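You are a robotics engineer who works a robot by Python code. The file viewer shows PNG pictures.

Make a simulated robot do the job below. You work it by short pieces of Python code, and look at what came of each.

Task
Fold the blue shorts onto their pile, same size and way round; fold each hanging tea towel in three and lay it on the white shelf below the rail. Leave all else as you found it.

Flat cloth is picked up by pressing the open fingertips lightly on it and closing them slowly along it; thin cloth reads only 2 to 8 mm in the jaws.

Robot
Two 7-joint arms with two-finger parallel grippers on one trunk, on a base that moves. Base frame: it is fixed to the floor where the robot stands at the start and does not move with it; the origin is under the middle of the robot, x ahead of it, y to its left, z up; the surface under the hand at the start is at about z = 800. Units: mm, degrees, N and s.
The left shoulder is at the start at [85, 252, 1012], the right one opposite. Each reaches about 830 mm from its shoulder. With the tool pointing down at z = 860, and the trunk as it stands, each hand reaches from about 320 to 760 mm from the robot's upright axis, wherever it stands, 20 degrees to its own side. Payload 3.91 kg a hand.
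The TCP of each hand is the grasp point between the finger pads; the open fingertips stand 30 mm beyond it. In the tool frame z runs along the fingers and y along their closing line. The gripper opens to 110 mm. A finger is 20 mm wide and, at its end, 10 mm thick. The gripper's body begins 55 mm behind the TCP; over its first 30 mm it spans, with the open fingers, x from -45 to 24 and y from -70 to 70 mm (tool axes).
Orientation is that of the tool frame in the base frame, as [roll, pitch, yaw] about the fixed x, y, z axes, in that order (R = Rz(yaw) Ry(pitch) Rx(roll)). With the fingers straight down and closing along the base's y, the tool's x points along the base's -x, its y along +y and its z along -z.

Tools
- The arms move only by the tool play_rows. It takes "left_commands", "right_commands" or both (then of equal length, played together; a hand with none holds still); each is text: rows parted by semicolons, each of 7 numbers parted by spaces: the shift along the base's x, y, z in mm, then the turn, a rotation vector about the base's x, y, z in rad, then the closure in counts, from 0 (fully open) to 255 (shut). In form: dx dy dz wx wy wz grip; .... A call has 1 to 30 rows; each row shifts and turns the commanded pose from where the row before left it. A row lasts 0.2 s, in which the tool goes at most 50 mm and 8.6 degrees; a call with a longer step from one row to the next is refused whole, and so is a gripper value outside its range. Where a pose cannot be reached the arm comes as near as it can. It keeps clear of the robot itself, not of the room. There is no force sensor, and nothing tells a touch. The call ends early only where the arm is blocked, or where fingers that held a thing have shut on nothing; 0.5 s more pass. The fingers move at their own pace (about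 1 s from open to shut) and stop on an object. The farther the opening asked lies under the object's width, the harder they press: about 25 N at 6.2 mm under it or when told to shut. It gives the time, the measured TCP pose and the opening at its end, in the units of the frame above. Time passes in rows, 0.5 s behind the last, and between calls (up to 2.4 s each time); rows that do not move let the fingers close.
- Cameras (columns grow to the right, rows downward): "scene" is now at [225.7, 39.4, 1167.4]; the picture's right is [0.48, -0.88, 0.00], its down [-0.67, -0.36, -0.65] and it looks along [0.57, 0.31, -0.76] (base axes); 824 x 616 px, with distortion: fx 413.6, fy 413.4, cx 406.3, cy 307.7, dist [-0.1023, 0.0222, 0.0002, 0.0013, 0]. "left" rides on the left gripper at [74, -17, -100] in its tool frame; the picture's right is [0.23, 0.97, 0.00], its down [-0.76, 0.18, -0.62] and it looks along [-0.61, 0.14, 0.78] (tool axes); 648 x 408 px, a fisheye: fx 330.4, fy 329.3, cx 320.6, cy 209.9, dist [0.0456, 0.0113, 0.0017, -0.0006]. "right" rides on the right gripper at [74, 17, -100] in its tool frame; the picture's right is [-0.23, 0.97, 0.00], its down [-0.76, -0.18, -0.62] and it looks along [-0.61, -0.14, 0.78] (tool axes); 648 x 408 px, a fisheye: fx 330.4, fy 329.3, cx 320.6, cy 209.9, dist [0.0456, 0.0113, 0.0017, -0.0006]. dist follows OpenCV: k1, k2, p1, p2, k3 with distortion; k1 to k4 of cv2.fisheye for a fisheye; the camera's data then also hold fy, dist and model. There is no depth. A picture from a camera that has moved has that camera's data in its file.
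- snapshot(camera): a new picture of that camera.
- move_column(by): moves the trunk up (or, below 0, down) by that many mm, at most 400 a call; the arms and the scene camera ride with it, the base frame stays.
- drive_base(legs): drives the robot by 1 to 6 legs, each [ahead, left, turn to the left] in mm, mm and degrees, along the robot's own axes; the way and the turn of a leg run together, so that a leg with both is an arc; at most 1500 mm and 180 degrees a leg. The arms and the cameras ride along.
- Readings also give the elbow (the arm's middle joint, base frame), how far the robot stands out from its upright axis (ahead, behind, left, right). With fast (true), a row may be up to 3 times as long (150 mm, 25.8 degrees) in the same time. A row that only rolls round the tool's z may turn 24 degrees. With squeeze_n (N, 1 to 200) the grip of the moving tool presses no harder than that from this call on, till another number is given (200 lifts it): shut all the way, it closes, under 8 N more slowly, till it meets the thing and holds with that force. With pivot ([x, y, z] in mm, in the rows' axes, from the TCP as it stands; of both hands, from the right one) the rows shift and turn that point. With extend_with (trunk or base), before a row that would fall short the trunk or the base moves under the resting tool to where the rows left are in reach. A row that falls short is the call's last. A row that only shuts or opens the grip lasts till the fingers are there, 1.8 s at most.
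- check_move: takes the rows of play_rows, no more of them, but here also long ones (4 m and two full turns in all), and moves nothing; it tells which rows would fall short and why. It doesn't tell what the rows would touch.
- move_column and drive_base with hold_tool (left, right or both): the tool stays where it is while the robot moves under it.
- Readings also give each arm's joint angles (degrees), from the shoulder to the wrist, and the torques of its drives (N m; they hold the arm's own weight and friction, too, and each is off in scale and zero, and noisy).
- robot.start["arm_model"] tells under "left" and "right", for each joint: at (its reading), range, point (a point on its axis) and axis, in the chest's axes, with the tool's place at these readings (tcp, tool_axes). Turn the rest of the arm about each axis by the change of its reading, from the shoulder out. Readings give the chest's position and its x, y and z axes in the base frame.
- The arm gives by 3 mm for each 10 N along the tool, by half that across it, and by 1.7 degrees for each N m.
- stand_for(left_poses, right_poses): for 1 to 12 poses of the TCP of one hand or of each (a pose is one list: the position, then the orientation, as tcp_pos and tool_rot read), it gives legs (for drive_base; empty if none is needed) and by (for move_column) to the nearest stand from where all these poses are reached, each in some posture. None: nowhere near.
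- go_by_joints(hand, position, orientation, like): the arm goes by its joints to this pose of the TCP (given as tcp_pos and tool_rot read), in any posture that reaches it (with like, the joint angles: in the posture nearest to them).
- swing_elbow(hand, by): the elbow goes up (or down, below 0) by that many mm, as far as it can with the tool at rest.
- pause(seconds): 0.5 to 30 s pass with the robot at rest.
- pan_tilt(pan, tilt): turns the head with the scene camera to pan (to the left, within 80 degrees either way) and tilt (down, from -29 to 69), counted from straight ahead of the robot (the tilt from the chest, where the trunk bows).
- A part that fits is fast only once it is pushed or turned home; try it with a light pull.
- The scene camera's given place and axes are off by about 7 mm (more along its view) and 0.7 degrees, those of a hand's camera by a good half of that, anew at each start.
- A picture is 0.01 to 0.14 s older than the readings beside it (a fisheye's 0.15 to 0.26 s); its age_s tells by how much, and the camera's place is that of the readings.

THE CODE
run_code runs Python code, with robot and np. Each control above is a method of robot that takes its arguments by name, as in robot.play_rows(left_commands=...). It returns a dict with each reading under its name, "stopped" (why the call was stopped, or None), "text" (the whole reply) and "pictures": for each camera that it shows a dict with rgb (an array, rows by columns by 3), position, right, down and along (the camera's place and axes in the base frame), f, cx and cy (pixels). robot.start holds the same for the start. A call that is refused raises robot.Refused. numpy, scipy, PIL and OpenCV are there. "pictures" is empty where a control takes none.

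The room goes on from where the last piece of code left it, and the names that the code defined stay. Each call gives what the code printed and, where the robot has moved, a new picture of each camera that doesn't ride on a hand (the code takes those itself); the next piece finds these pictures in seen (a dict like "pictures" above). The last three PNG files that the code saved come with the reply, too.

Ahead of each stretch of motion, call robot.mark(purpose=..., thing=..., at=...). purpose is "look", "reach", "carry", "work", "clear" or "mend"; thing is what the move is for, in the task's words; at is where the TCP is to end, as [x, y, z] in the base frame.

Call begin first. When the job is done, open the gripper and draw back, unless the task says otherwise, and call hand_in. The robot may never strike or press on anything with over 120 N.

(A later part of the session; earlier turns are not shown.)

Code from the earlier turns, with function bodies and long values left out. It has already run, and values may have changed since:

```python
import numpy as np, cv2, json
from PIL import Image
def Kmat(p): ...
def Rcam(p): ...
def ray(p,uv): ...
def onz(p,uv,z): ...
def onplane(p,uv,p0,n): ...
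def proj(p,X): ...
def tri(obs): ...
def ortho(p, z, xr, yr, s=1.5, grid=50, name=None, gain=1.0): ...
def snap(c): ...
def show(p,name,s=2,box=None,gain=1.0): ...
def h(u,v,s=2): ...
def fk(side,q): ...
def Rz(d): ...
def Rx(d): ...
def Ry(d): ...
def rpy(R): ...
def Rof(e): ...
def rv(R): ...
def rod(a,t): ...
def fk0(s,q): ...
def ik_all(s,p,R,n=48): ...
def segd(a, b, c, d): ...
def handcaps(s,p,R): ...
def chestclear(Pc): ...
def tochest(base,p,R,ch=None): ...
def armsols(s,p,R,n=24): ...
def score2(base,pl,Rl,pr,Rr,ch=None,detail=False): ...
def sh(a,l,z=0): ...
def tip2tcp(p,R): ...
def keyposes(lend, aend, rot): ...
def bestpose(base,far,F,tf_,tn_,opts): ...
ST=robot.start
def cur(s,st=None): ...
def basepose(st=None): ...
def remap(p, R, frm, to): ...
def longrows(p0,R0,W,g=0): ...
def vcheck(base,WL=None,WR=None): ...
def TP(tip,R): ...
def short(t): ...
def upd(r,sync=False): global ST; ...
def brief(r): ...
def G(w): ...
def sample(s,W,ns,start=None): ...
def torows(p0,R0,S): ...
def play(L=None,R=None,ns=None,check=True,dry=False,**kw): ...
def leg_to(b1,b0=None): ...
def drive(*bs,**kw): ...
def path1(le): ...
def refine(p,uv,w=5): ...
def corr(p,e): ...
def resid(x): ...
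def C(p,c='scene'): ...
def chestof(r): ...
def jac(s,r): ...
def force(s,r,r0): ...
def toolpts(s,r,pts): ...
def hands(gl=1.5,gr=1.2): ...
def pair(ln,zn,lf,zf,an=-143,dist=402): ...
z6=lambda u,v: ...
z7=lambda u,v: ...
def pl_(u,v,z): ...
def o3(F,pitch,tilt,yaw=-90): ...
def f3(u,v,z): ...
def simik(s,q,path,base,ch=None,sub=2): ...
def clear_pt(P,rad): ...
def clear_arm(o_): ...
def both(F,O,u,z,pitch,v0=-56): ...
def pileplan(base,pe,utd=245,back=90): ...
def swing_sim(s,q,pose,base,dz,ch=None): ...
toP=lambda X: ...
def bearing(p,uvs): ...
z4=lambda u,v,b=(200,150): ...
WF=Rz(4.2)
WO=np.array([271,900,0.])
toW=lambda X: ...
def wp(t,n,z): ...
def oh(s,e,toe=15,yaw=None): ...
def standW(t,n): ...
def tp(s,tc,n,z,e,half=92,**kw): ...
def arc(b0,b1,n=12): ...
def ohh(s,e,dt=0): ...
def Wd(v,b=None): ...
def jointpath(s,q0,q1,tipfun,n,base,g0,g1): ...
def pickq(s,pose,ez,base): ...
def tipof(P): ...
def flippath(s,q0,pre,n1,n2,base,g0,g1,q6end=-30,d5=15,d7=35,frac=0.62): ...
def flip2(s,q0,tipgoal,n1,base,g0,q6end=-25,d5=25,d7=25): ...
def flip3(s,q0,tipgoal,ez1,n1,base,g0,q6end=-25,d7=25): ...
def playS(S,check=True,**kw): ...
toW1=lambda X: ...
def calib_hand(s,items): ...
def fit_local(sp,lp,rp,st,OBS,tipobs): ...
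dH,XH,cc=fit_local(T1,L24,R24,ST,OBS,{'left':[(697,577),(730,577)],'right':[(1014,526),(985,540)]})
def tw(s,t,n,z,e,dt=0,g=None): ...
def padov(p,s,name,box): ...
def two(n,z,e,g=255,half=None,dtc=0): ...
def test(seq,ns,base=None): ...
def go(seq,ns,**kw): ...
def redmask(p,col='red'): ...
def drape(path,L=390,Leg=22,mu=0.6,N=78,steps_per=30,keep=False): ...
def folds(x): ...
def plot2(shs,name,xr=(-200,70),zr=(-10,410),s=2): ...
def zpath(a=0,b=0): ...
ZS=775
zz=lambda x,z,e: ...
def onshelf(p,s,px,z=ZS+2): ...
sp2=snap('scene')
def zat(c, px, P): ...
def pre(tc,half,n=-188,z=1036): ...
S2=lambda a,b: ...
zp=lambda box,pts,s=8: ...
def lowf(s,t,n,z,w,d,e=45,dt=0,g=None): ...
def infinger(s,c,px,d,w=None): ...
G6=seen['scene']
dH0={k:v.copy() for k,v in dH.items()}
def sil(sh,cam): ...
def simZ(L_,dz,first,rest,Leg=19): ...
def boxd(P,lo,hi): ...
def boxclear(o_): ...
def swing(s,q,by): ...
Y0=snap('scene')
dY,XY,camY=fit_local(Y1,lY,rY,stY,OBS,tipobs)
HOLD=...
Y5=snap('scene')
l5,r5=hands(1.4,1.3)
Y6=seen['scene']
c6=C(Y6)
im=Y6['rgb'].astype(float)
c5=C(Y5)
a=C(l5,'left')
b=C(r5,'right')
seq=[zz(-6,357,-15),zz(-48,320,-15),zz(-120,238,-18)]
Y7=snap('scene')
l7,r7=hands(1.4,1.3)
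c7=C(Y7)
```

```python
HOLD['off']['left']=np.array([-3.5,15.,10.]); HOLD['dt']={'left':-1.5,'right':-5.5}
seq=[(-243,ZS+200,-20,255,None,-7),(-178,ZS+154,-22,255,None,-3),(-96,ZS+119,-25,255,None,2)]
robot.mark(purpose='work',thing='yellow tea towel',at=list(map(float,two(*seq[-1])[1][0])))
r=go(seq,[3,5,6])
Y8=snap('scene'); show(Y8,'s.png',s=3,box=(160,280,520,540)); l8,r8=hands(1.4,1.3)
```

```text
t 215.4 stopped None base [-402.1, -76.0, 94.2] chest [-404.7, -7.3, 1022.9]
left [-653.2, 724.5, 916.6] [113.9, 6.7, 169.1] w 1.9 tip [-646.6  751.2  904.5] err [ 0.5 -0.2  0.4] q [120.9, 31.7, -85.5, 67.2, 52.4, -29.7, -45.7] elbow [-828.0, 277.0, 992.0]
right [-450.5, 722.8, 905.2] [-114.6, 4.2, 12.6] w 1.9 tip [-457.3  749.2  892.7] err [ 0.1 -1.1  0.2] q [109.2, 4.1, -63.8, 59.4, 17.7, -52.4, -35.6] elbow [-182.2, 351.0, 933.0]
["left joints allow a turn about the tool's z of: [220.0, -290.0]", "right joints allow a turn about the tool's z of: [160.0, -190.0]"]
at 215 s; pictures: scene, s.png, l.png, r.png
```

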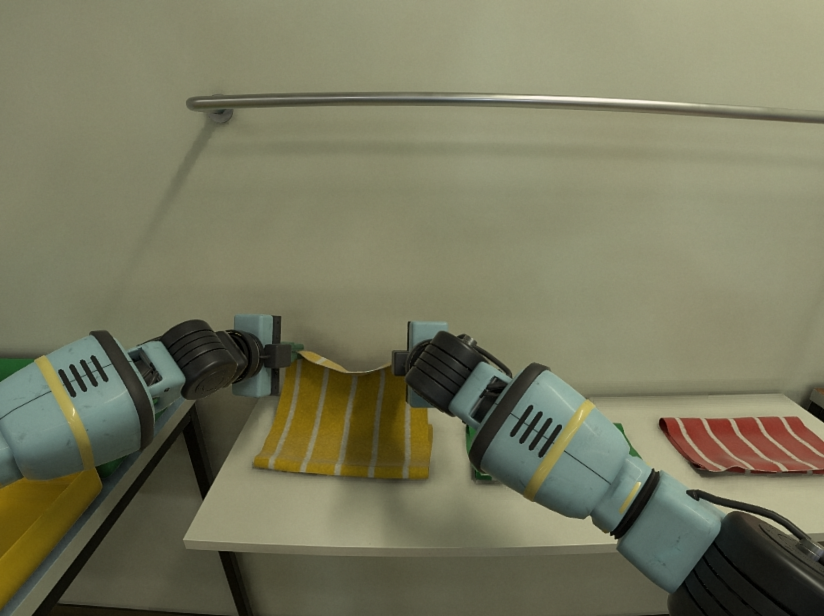

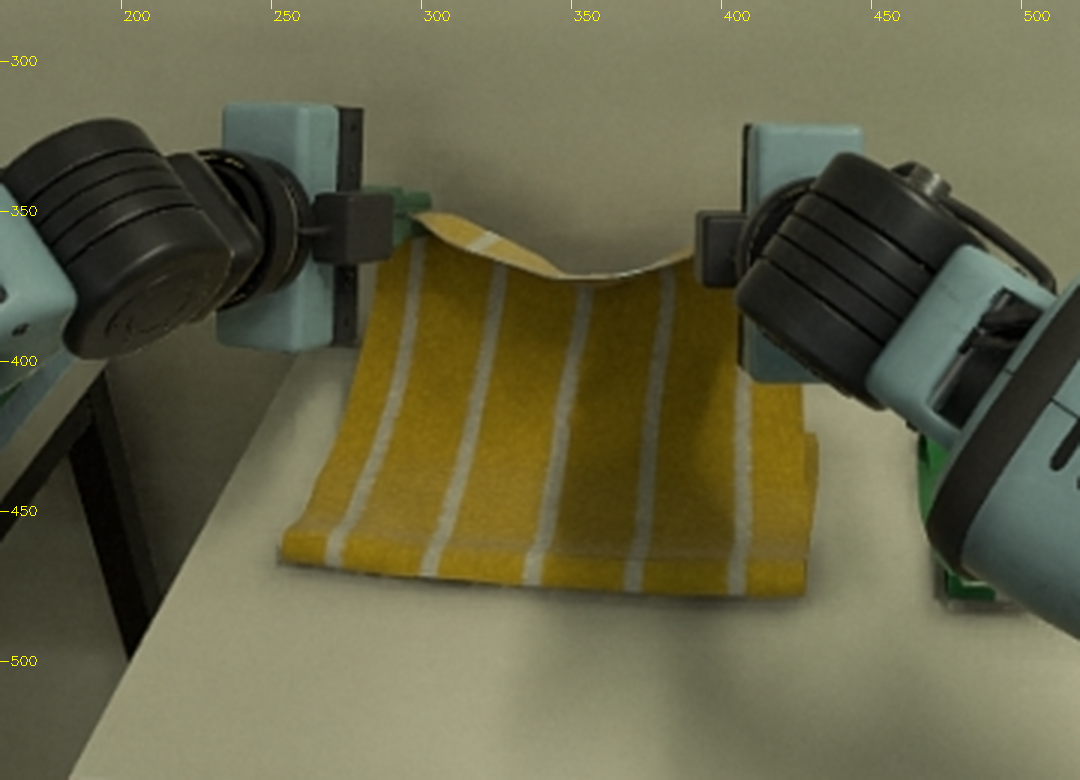

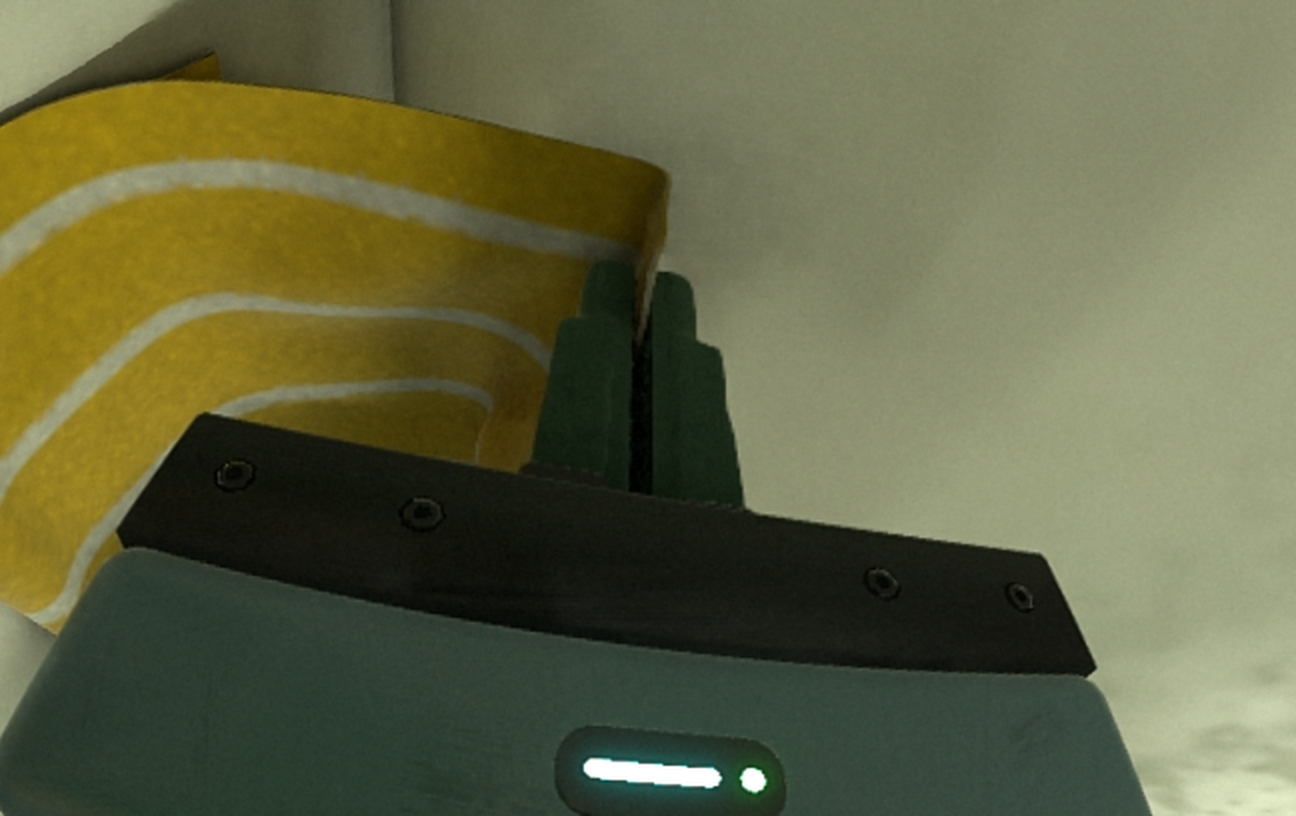

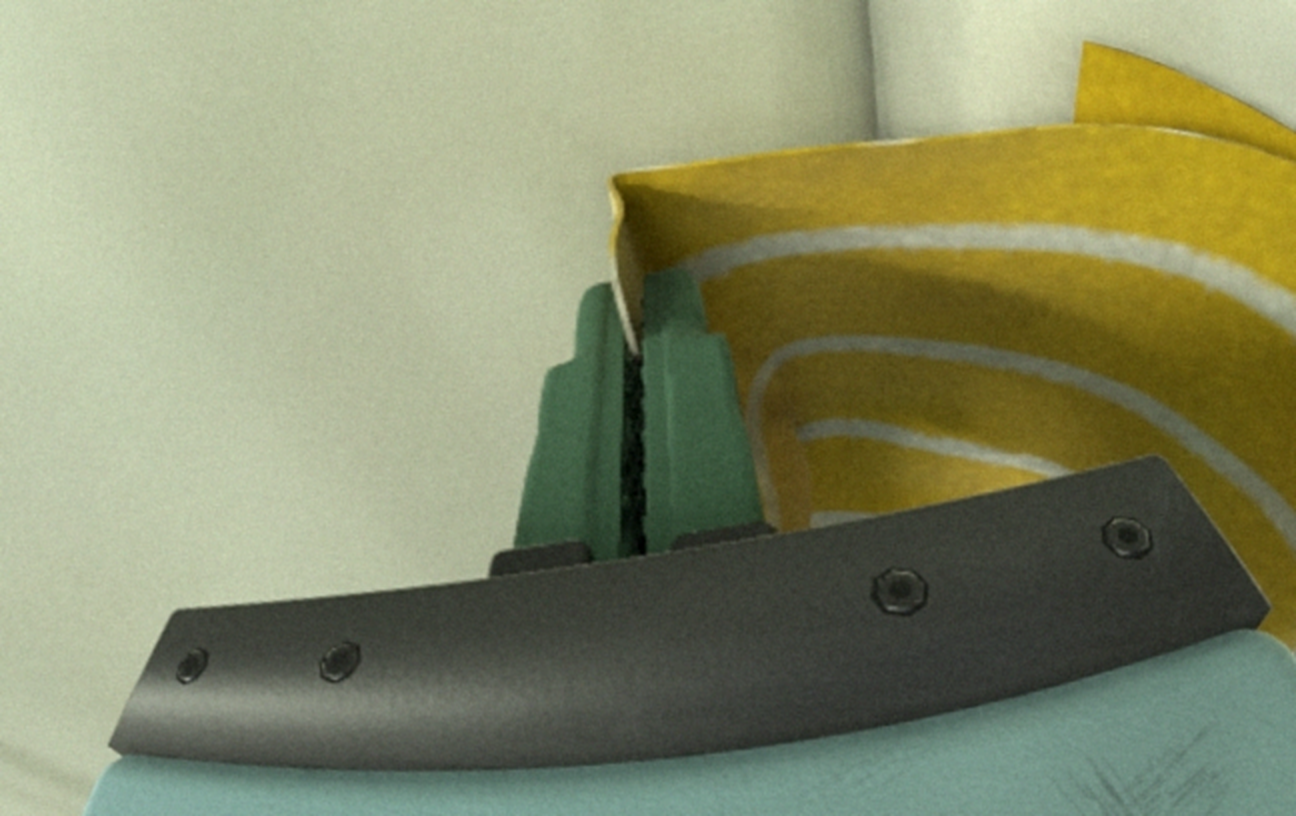

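```python
c8=C(Y8)
print('fold1',toW(onz(c8,[(252.5,466.5),(270.5,468.3),(302.5,472),(336.5,474.7),(370.5,477),(405,478),(428,478)],ZS+5)))
dH.update(dY)
print('free L',onshelf(l8,'left',[(215,54)]),'free R',onshelf(r8,'right',[(1084,41),(1074,120),(1290,130)]),'wall',onshelf(l8,'left',[(392,50)],ZS),onshelf(r8,'right',[(873,70)],ZS))
dH.update(dH0)
Wf=[two(*k) for k in [(-91,ZS+93,-28,255,None,3),(-141,ZS+50,-35,255,None,-1),(-213,ZS+20,-40,255,None,-6),(-295,ZS+110,-25)]]
for i,s in enumerate(('left','right')):
    x=simik(s,ST[s+'_joint angles'],sample(s,[w[i] for w in Wf],[3,5,7,8]),basepose(),sub=0)
    print(s,boxclear(x),clear_arm(x)['lim'])
```

```text
fold1 [[-969. -227.  780.]
 [-941. -229.  780.]
 [-893. -234.  780.]
 [-843. -237.  780.]
 [-794. -239.  780.]
 [-746. -240.  780.]
 [-713. -239.  780.]]
free L [[-951.0, -106.0]] free R [[-704.0, -116.0], [-725.0, -116.0], [-705.0, -169.0]] wall [[-926.0, -39.0]] [[-734.0, -36.0]]
left {'table': 122, 'trays': 57, 'shelf': 116} 23
right {'table': 427, 'trays': 429, 'shelf': 107} 26
at 215 s; pictures: none, as the robot has not moved
```

```python
HOLD['off']['left']=np.array([-3.5,13.,9.5]); HOLD['dt']={'left':-0.5,'right':-4.5}
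seq=[(-92,ZS+93,-28,255,None,4),(-142,ZS+50,-35,255,None,0),(-213,ZS+20,-40,255,None,-6)]
robot.mark(purpose='work',thing='yellow tea towel',at=list(map(float,two(*seq[-1])[1][0])))
r=go(seq,[3,5,7])
Y9=snap('scene'); show(Y9,'s.png',s=3,box=(160,320,520,560)); l9,r9=hands(1.4,1.3)
```

```text
t 219.5 stopped None base [-402.1, -76.0, 94.2] chest [-404.6, -7.3, 1023.3]
left [-651.7, 610.0, 823.8] [129.0, 9.8, 172.1] w 1.9 tip [-645.3  632.7  805.2] err [1.  0.6 0.7] q [114.7, 44.5, -87.1, 93.6, 48.5, -43.4, -32.4] elbow [-887.0, 228.9, 966.1]
right [-448.8, 610.3, 813.1] [-129.6, 6.8, 12.1] w 1.9 tip [-455.9  632.4  794.1] err [ 1.  -0.5  0.6] q [98.2, 11.8, -65.6, 84.6, 22.3, -70.7, -29.4] elbow [-135.0, 331.1, 872.9]
["left joints allow a turn about the tool's z of: [200.0, -280.0]", "right joints allow a turn about the tool's z of: [160.0, -200.0]"]
at 220 s; pictures: scene, s.png, l.png, r.png
```

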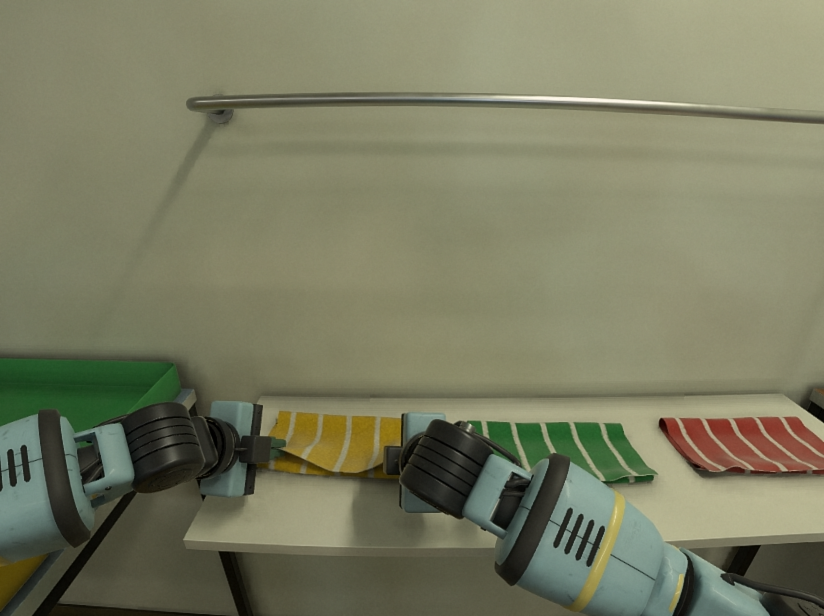

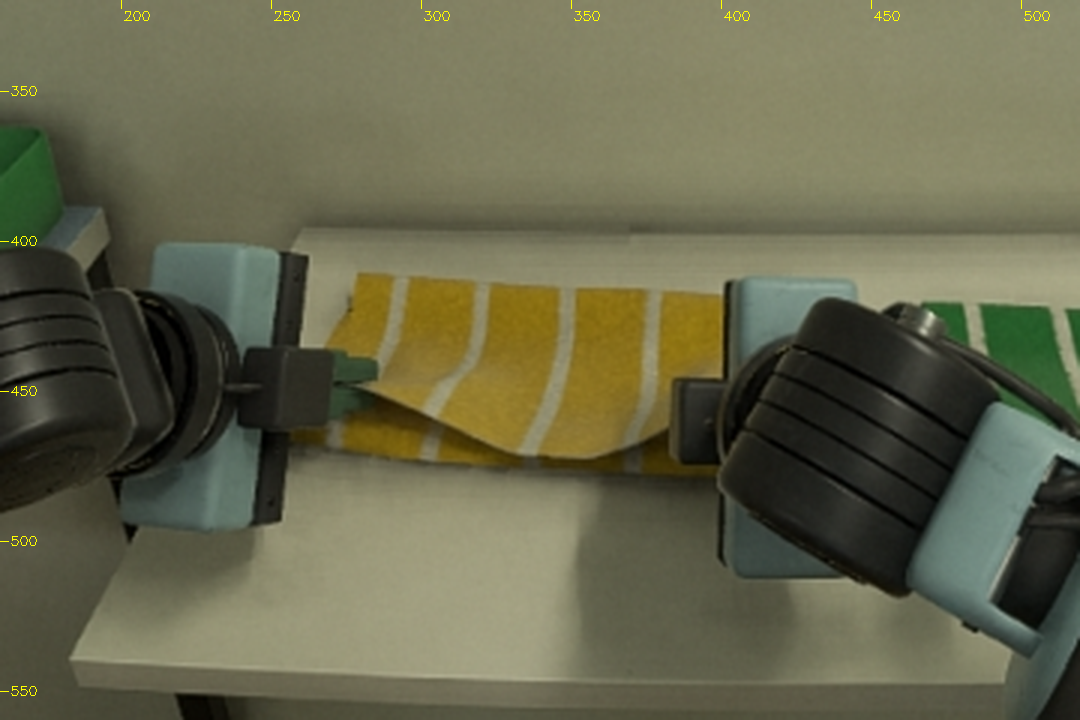

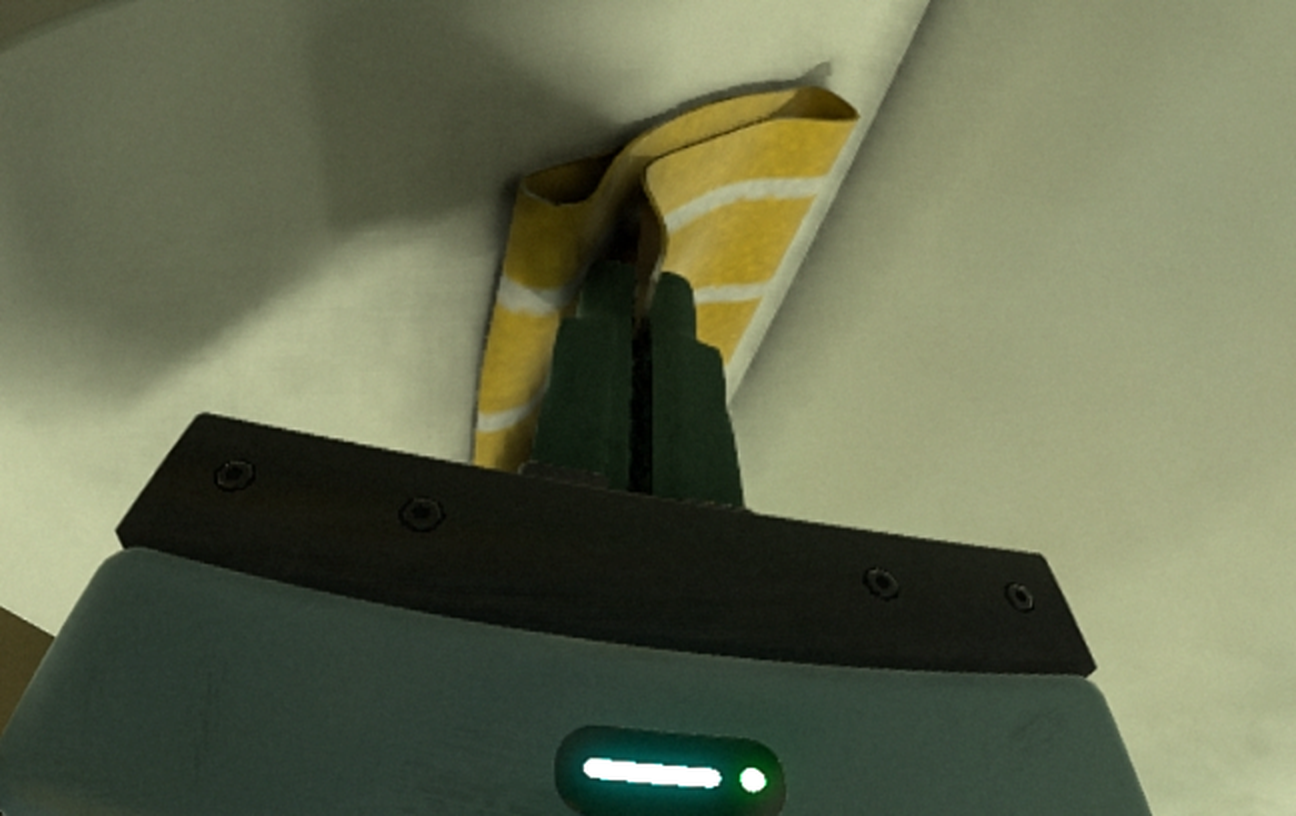

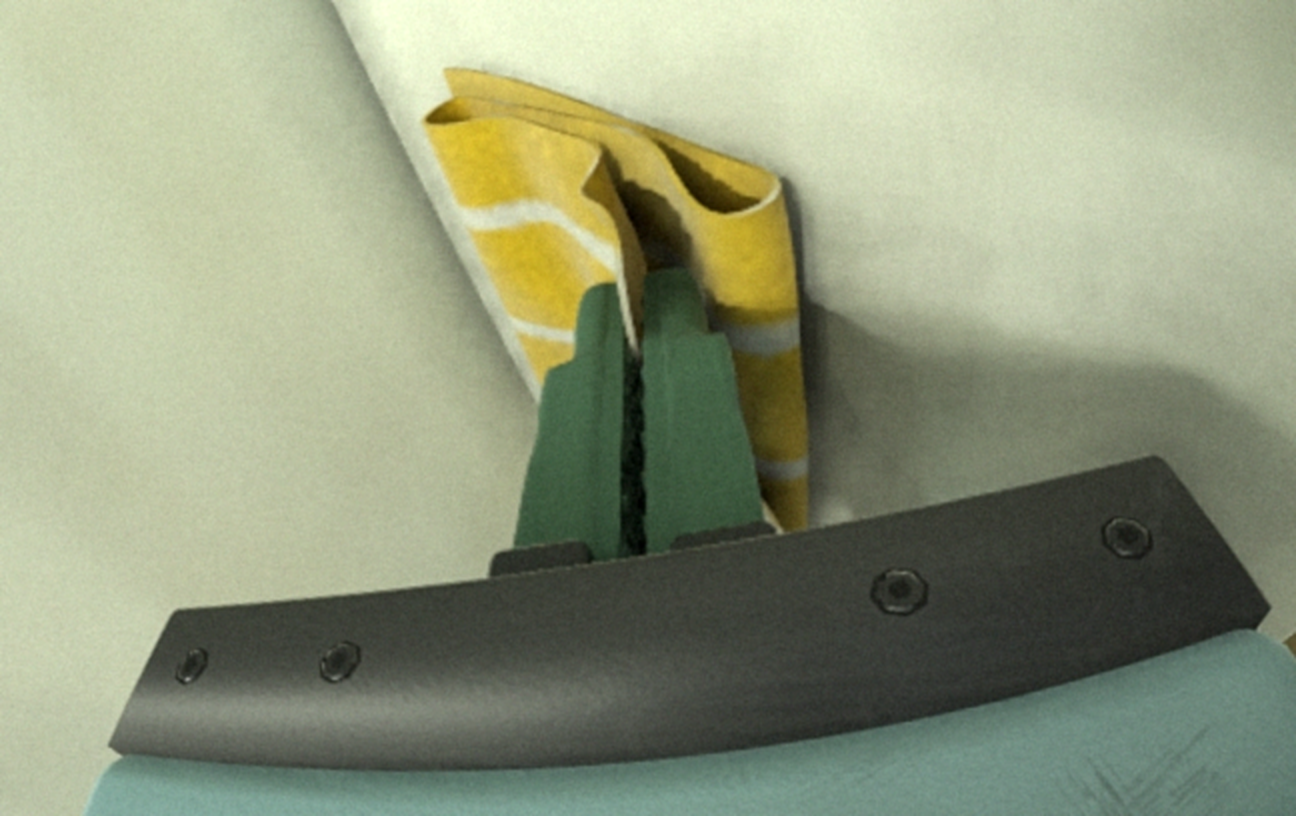

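```python
g=G(24)
seq=[(-210,ZS+25,-40,g,None,-6),(-211,ZS+26,-40,g,None,-6),(-246,ZS+46,-38,g,None,-6),(-290,ZS+110,-27,G(40),None,-2),(-330,1090,-12,0,130,40)]
nsq=[2,1,4,3,9]
Wf=[two(*k) for k in seq]
for i,s in enumerate(('left','right')):
    x=simik(s,ST[s+'_joint angles'],sample(s,[w[i] for w in Wf],nsq),basepose(),sub=0)
    print(s,boxclear(x),clear_arm(x)['lim']); assert boxclear(x)['trays']>30
robot.mark(purpose='clear',thing='yellow tea towel',at=list(map(float,Wf[-1][1][0])))
r=go(seq,nsq)
Y10=snap('scene'); show(Y10,'s.png',s=2.2,box=(200,360,824,560),gain=1.2)
```

```text
left {'table': 121, 'trays': 57, 'shelf': 119} 16
right {'table': 431, 'trays': 433, 'shelf': 113} 18
t 223.6 stopped None base [-402.1, -76.0, 94.2] chest [-404.6, -7.2, 1022.5]
left [-633.1, 487.2, 1106.1] [101.8, 3.0, 169.1] w 109.9 tip [-627.2  516.  1100. ] err [ 1.1 -0.1  0.6] q [133.7, 56.6, -73.1, 126.7, 41.1, -63.5, -21.8] elbow [-934.0, 175.1, 1050.1]
right [-357.1, 493.2, 1094.9] [-101.9, 2.4, 14.6] w 109.9 tip [-364.8  521.5 1088.7] err [ 1.4 -0.8  0.3] q [113.6, 26.5, -52.8, 125.5, 21.9, -94.3, -29.3] elbow [-50.0, 342.0, 967.0]
["left joints allow a turn about the tool's z of: [170.0, -270.0]", "right joints allow a turn about the tool's z of: [160.0, -180.0]"]
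at 224 s; pictures: scene, s.png
```

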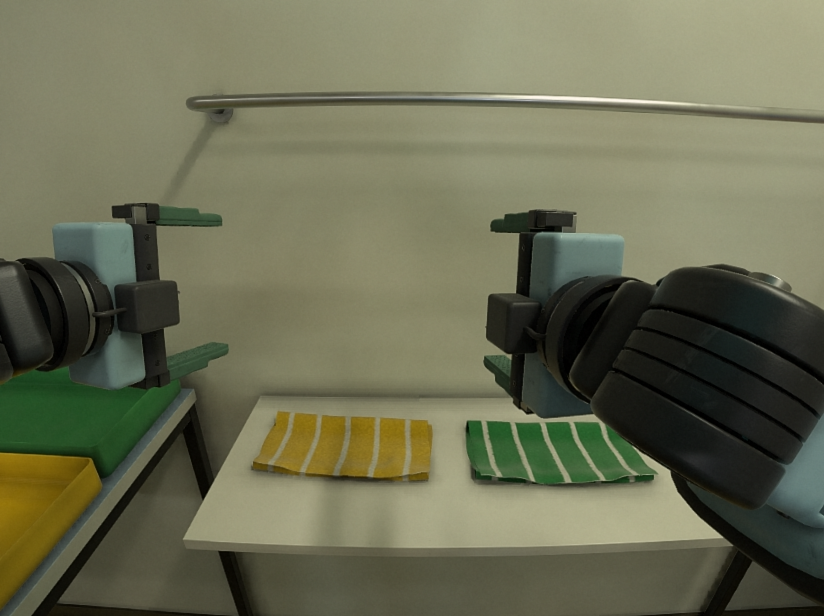

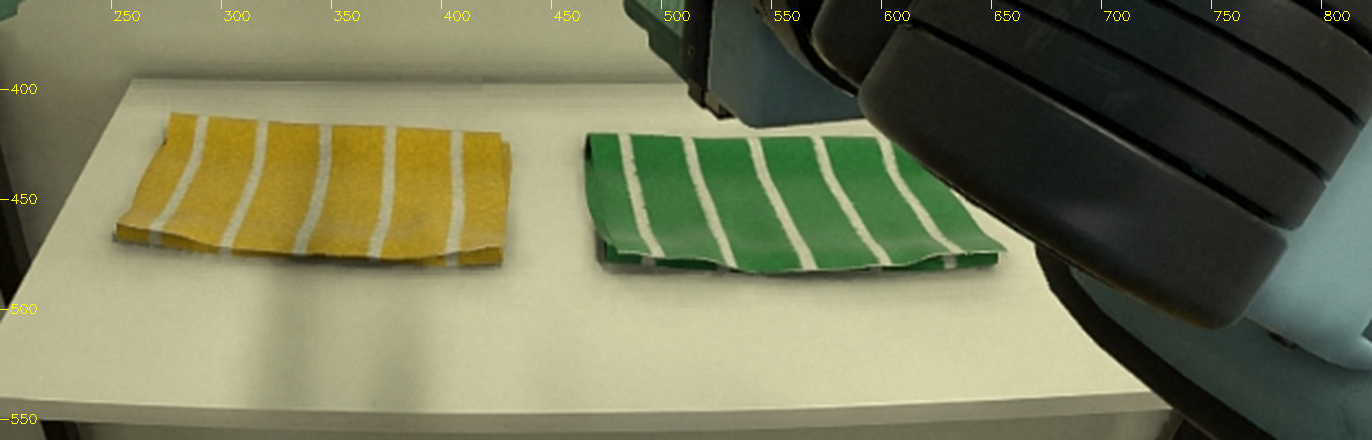

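```python
def wortho(p,tr,nr,z,s=1.3):
    c=C(p); T,N=np.meshgrid(np.arange(tr[0],tr[1],1/s),np.arange(nr[1],nr[0],-1/s))
    P=np.c_[T.ravel(),N.ravel(),np.full(T.size,z)]@WF.T+WO
    uv=proj(c,P).astype(np.float32); im=cv2.remap(p['rgb'],uv[:,0].reshape(T.shape),uv[:,1].reshape(T.shape),cv2.INTER_CUBIC)
    im=np.clip(im*1.3,0,255).astype(np.uint8)
    for t in range(int(np.ceil(tr[0]/50)*50),tr[1],50): cv2.line(im,(int((t-tr[0])*s),0),(int((t-tr[0])*s),8),(0,0,0)); cv2.putText(im,str(t),(int((t-tr[0])*s)-15,20),cv2.FONT_HERSHEY_SIMPLEX,0.35,(0,0,0))
    for n in range(-300,0,50): cv2.line(im,(0,int((nr[1]-n)*s)),(10,int((nr[1]-n)*s)),(0,0,0))
    return im
Image.fromarray(np.hstack([wortho(Y10,(-1050,-360),(-360,0),ZS+10),wortho(G6,(-360,20),(-360,0),ZS+10)])).save('a.png')
show(sp2,'b.png',s=5,box=(300,0,540,150),gain=1.5)
d=np.abs(Y10['rgb'].astype(int)-Y0['rgb'].astype(int)).mean(2)
Image.fromarray(np.hstack([Y5['rgb'][340:616,0:260],Y10['rgb'][340:616,0:260],Y0['rgb'][340:616,0:260]])).resize((1560,552)).save('c.png')
```

```text
at 224 s; pictures: a.png, b.png, c.png
```

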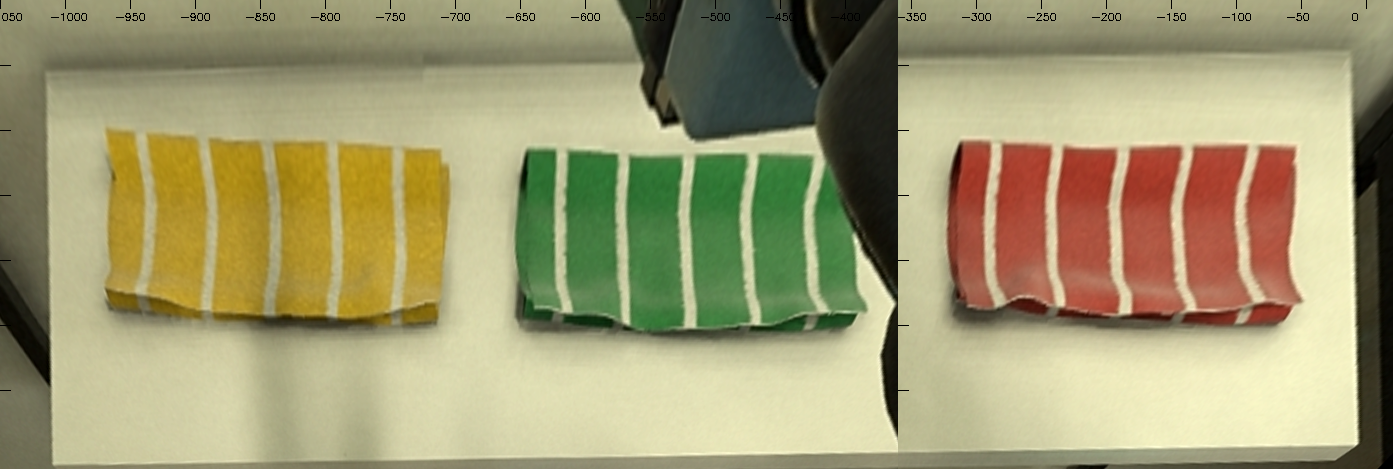

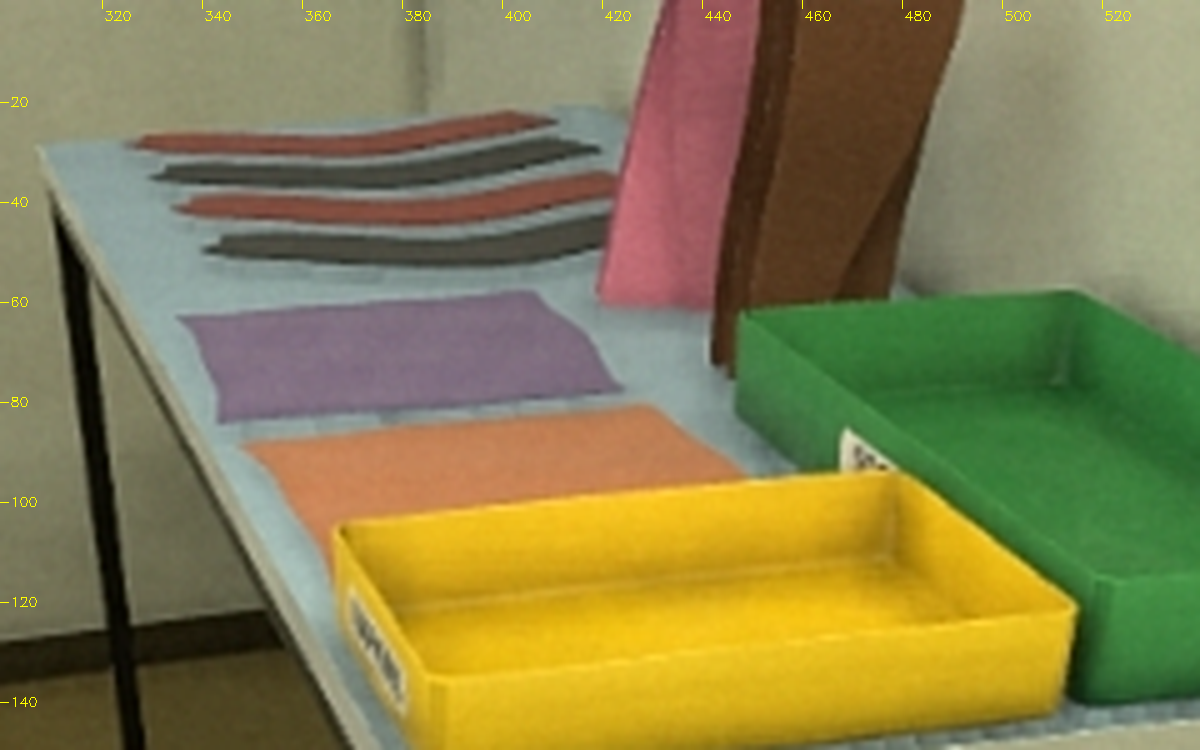

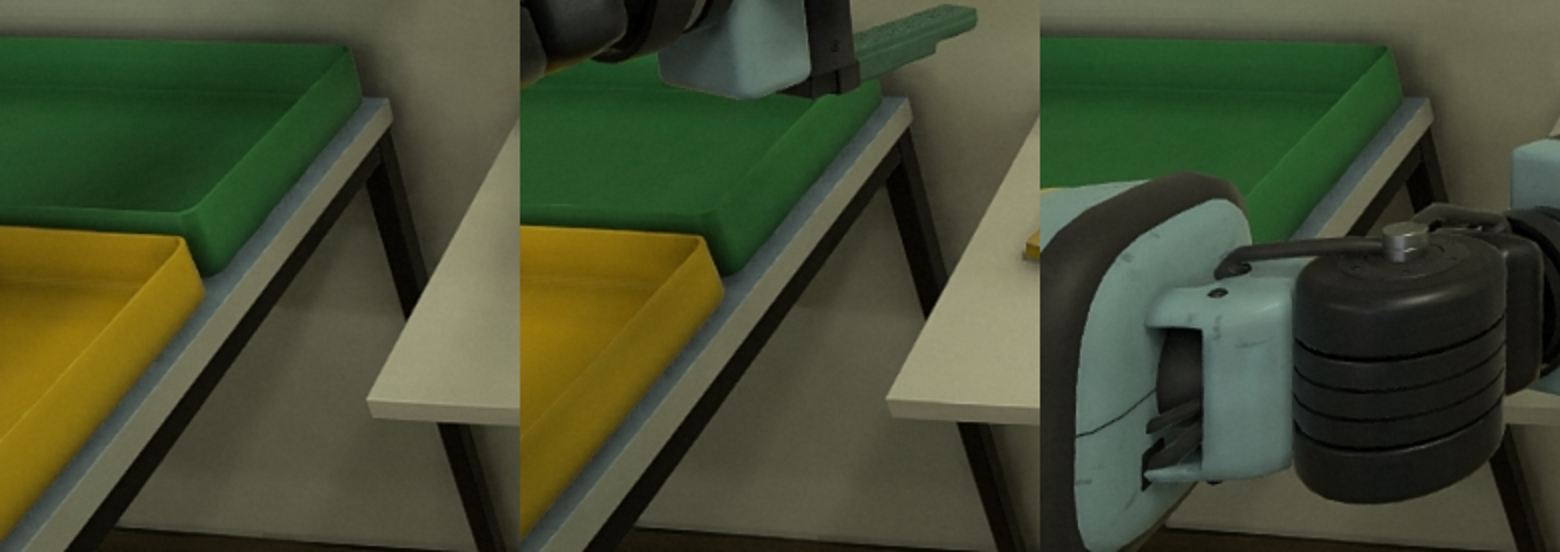

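Request:
hand_in()

```text
Handed in.
```

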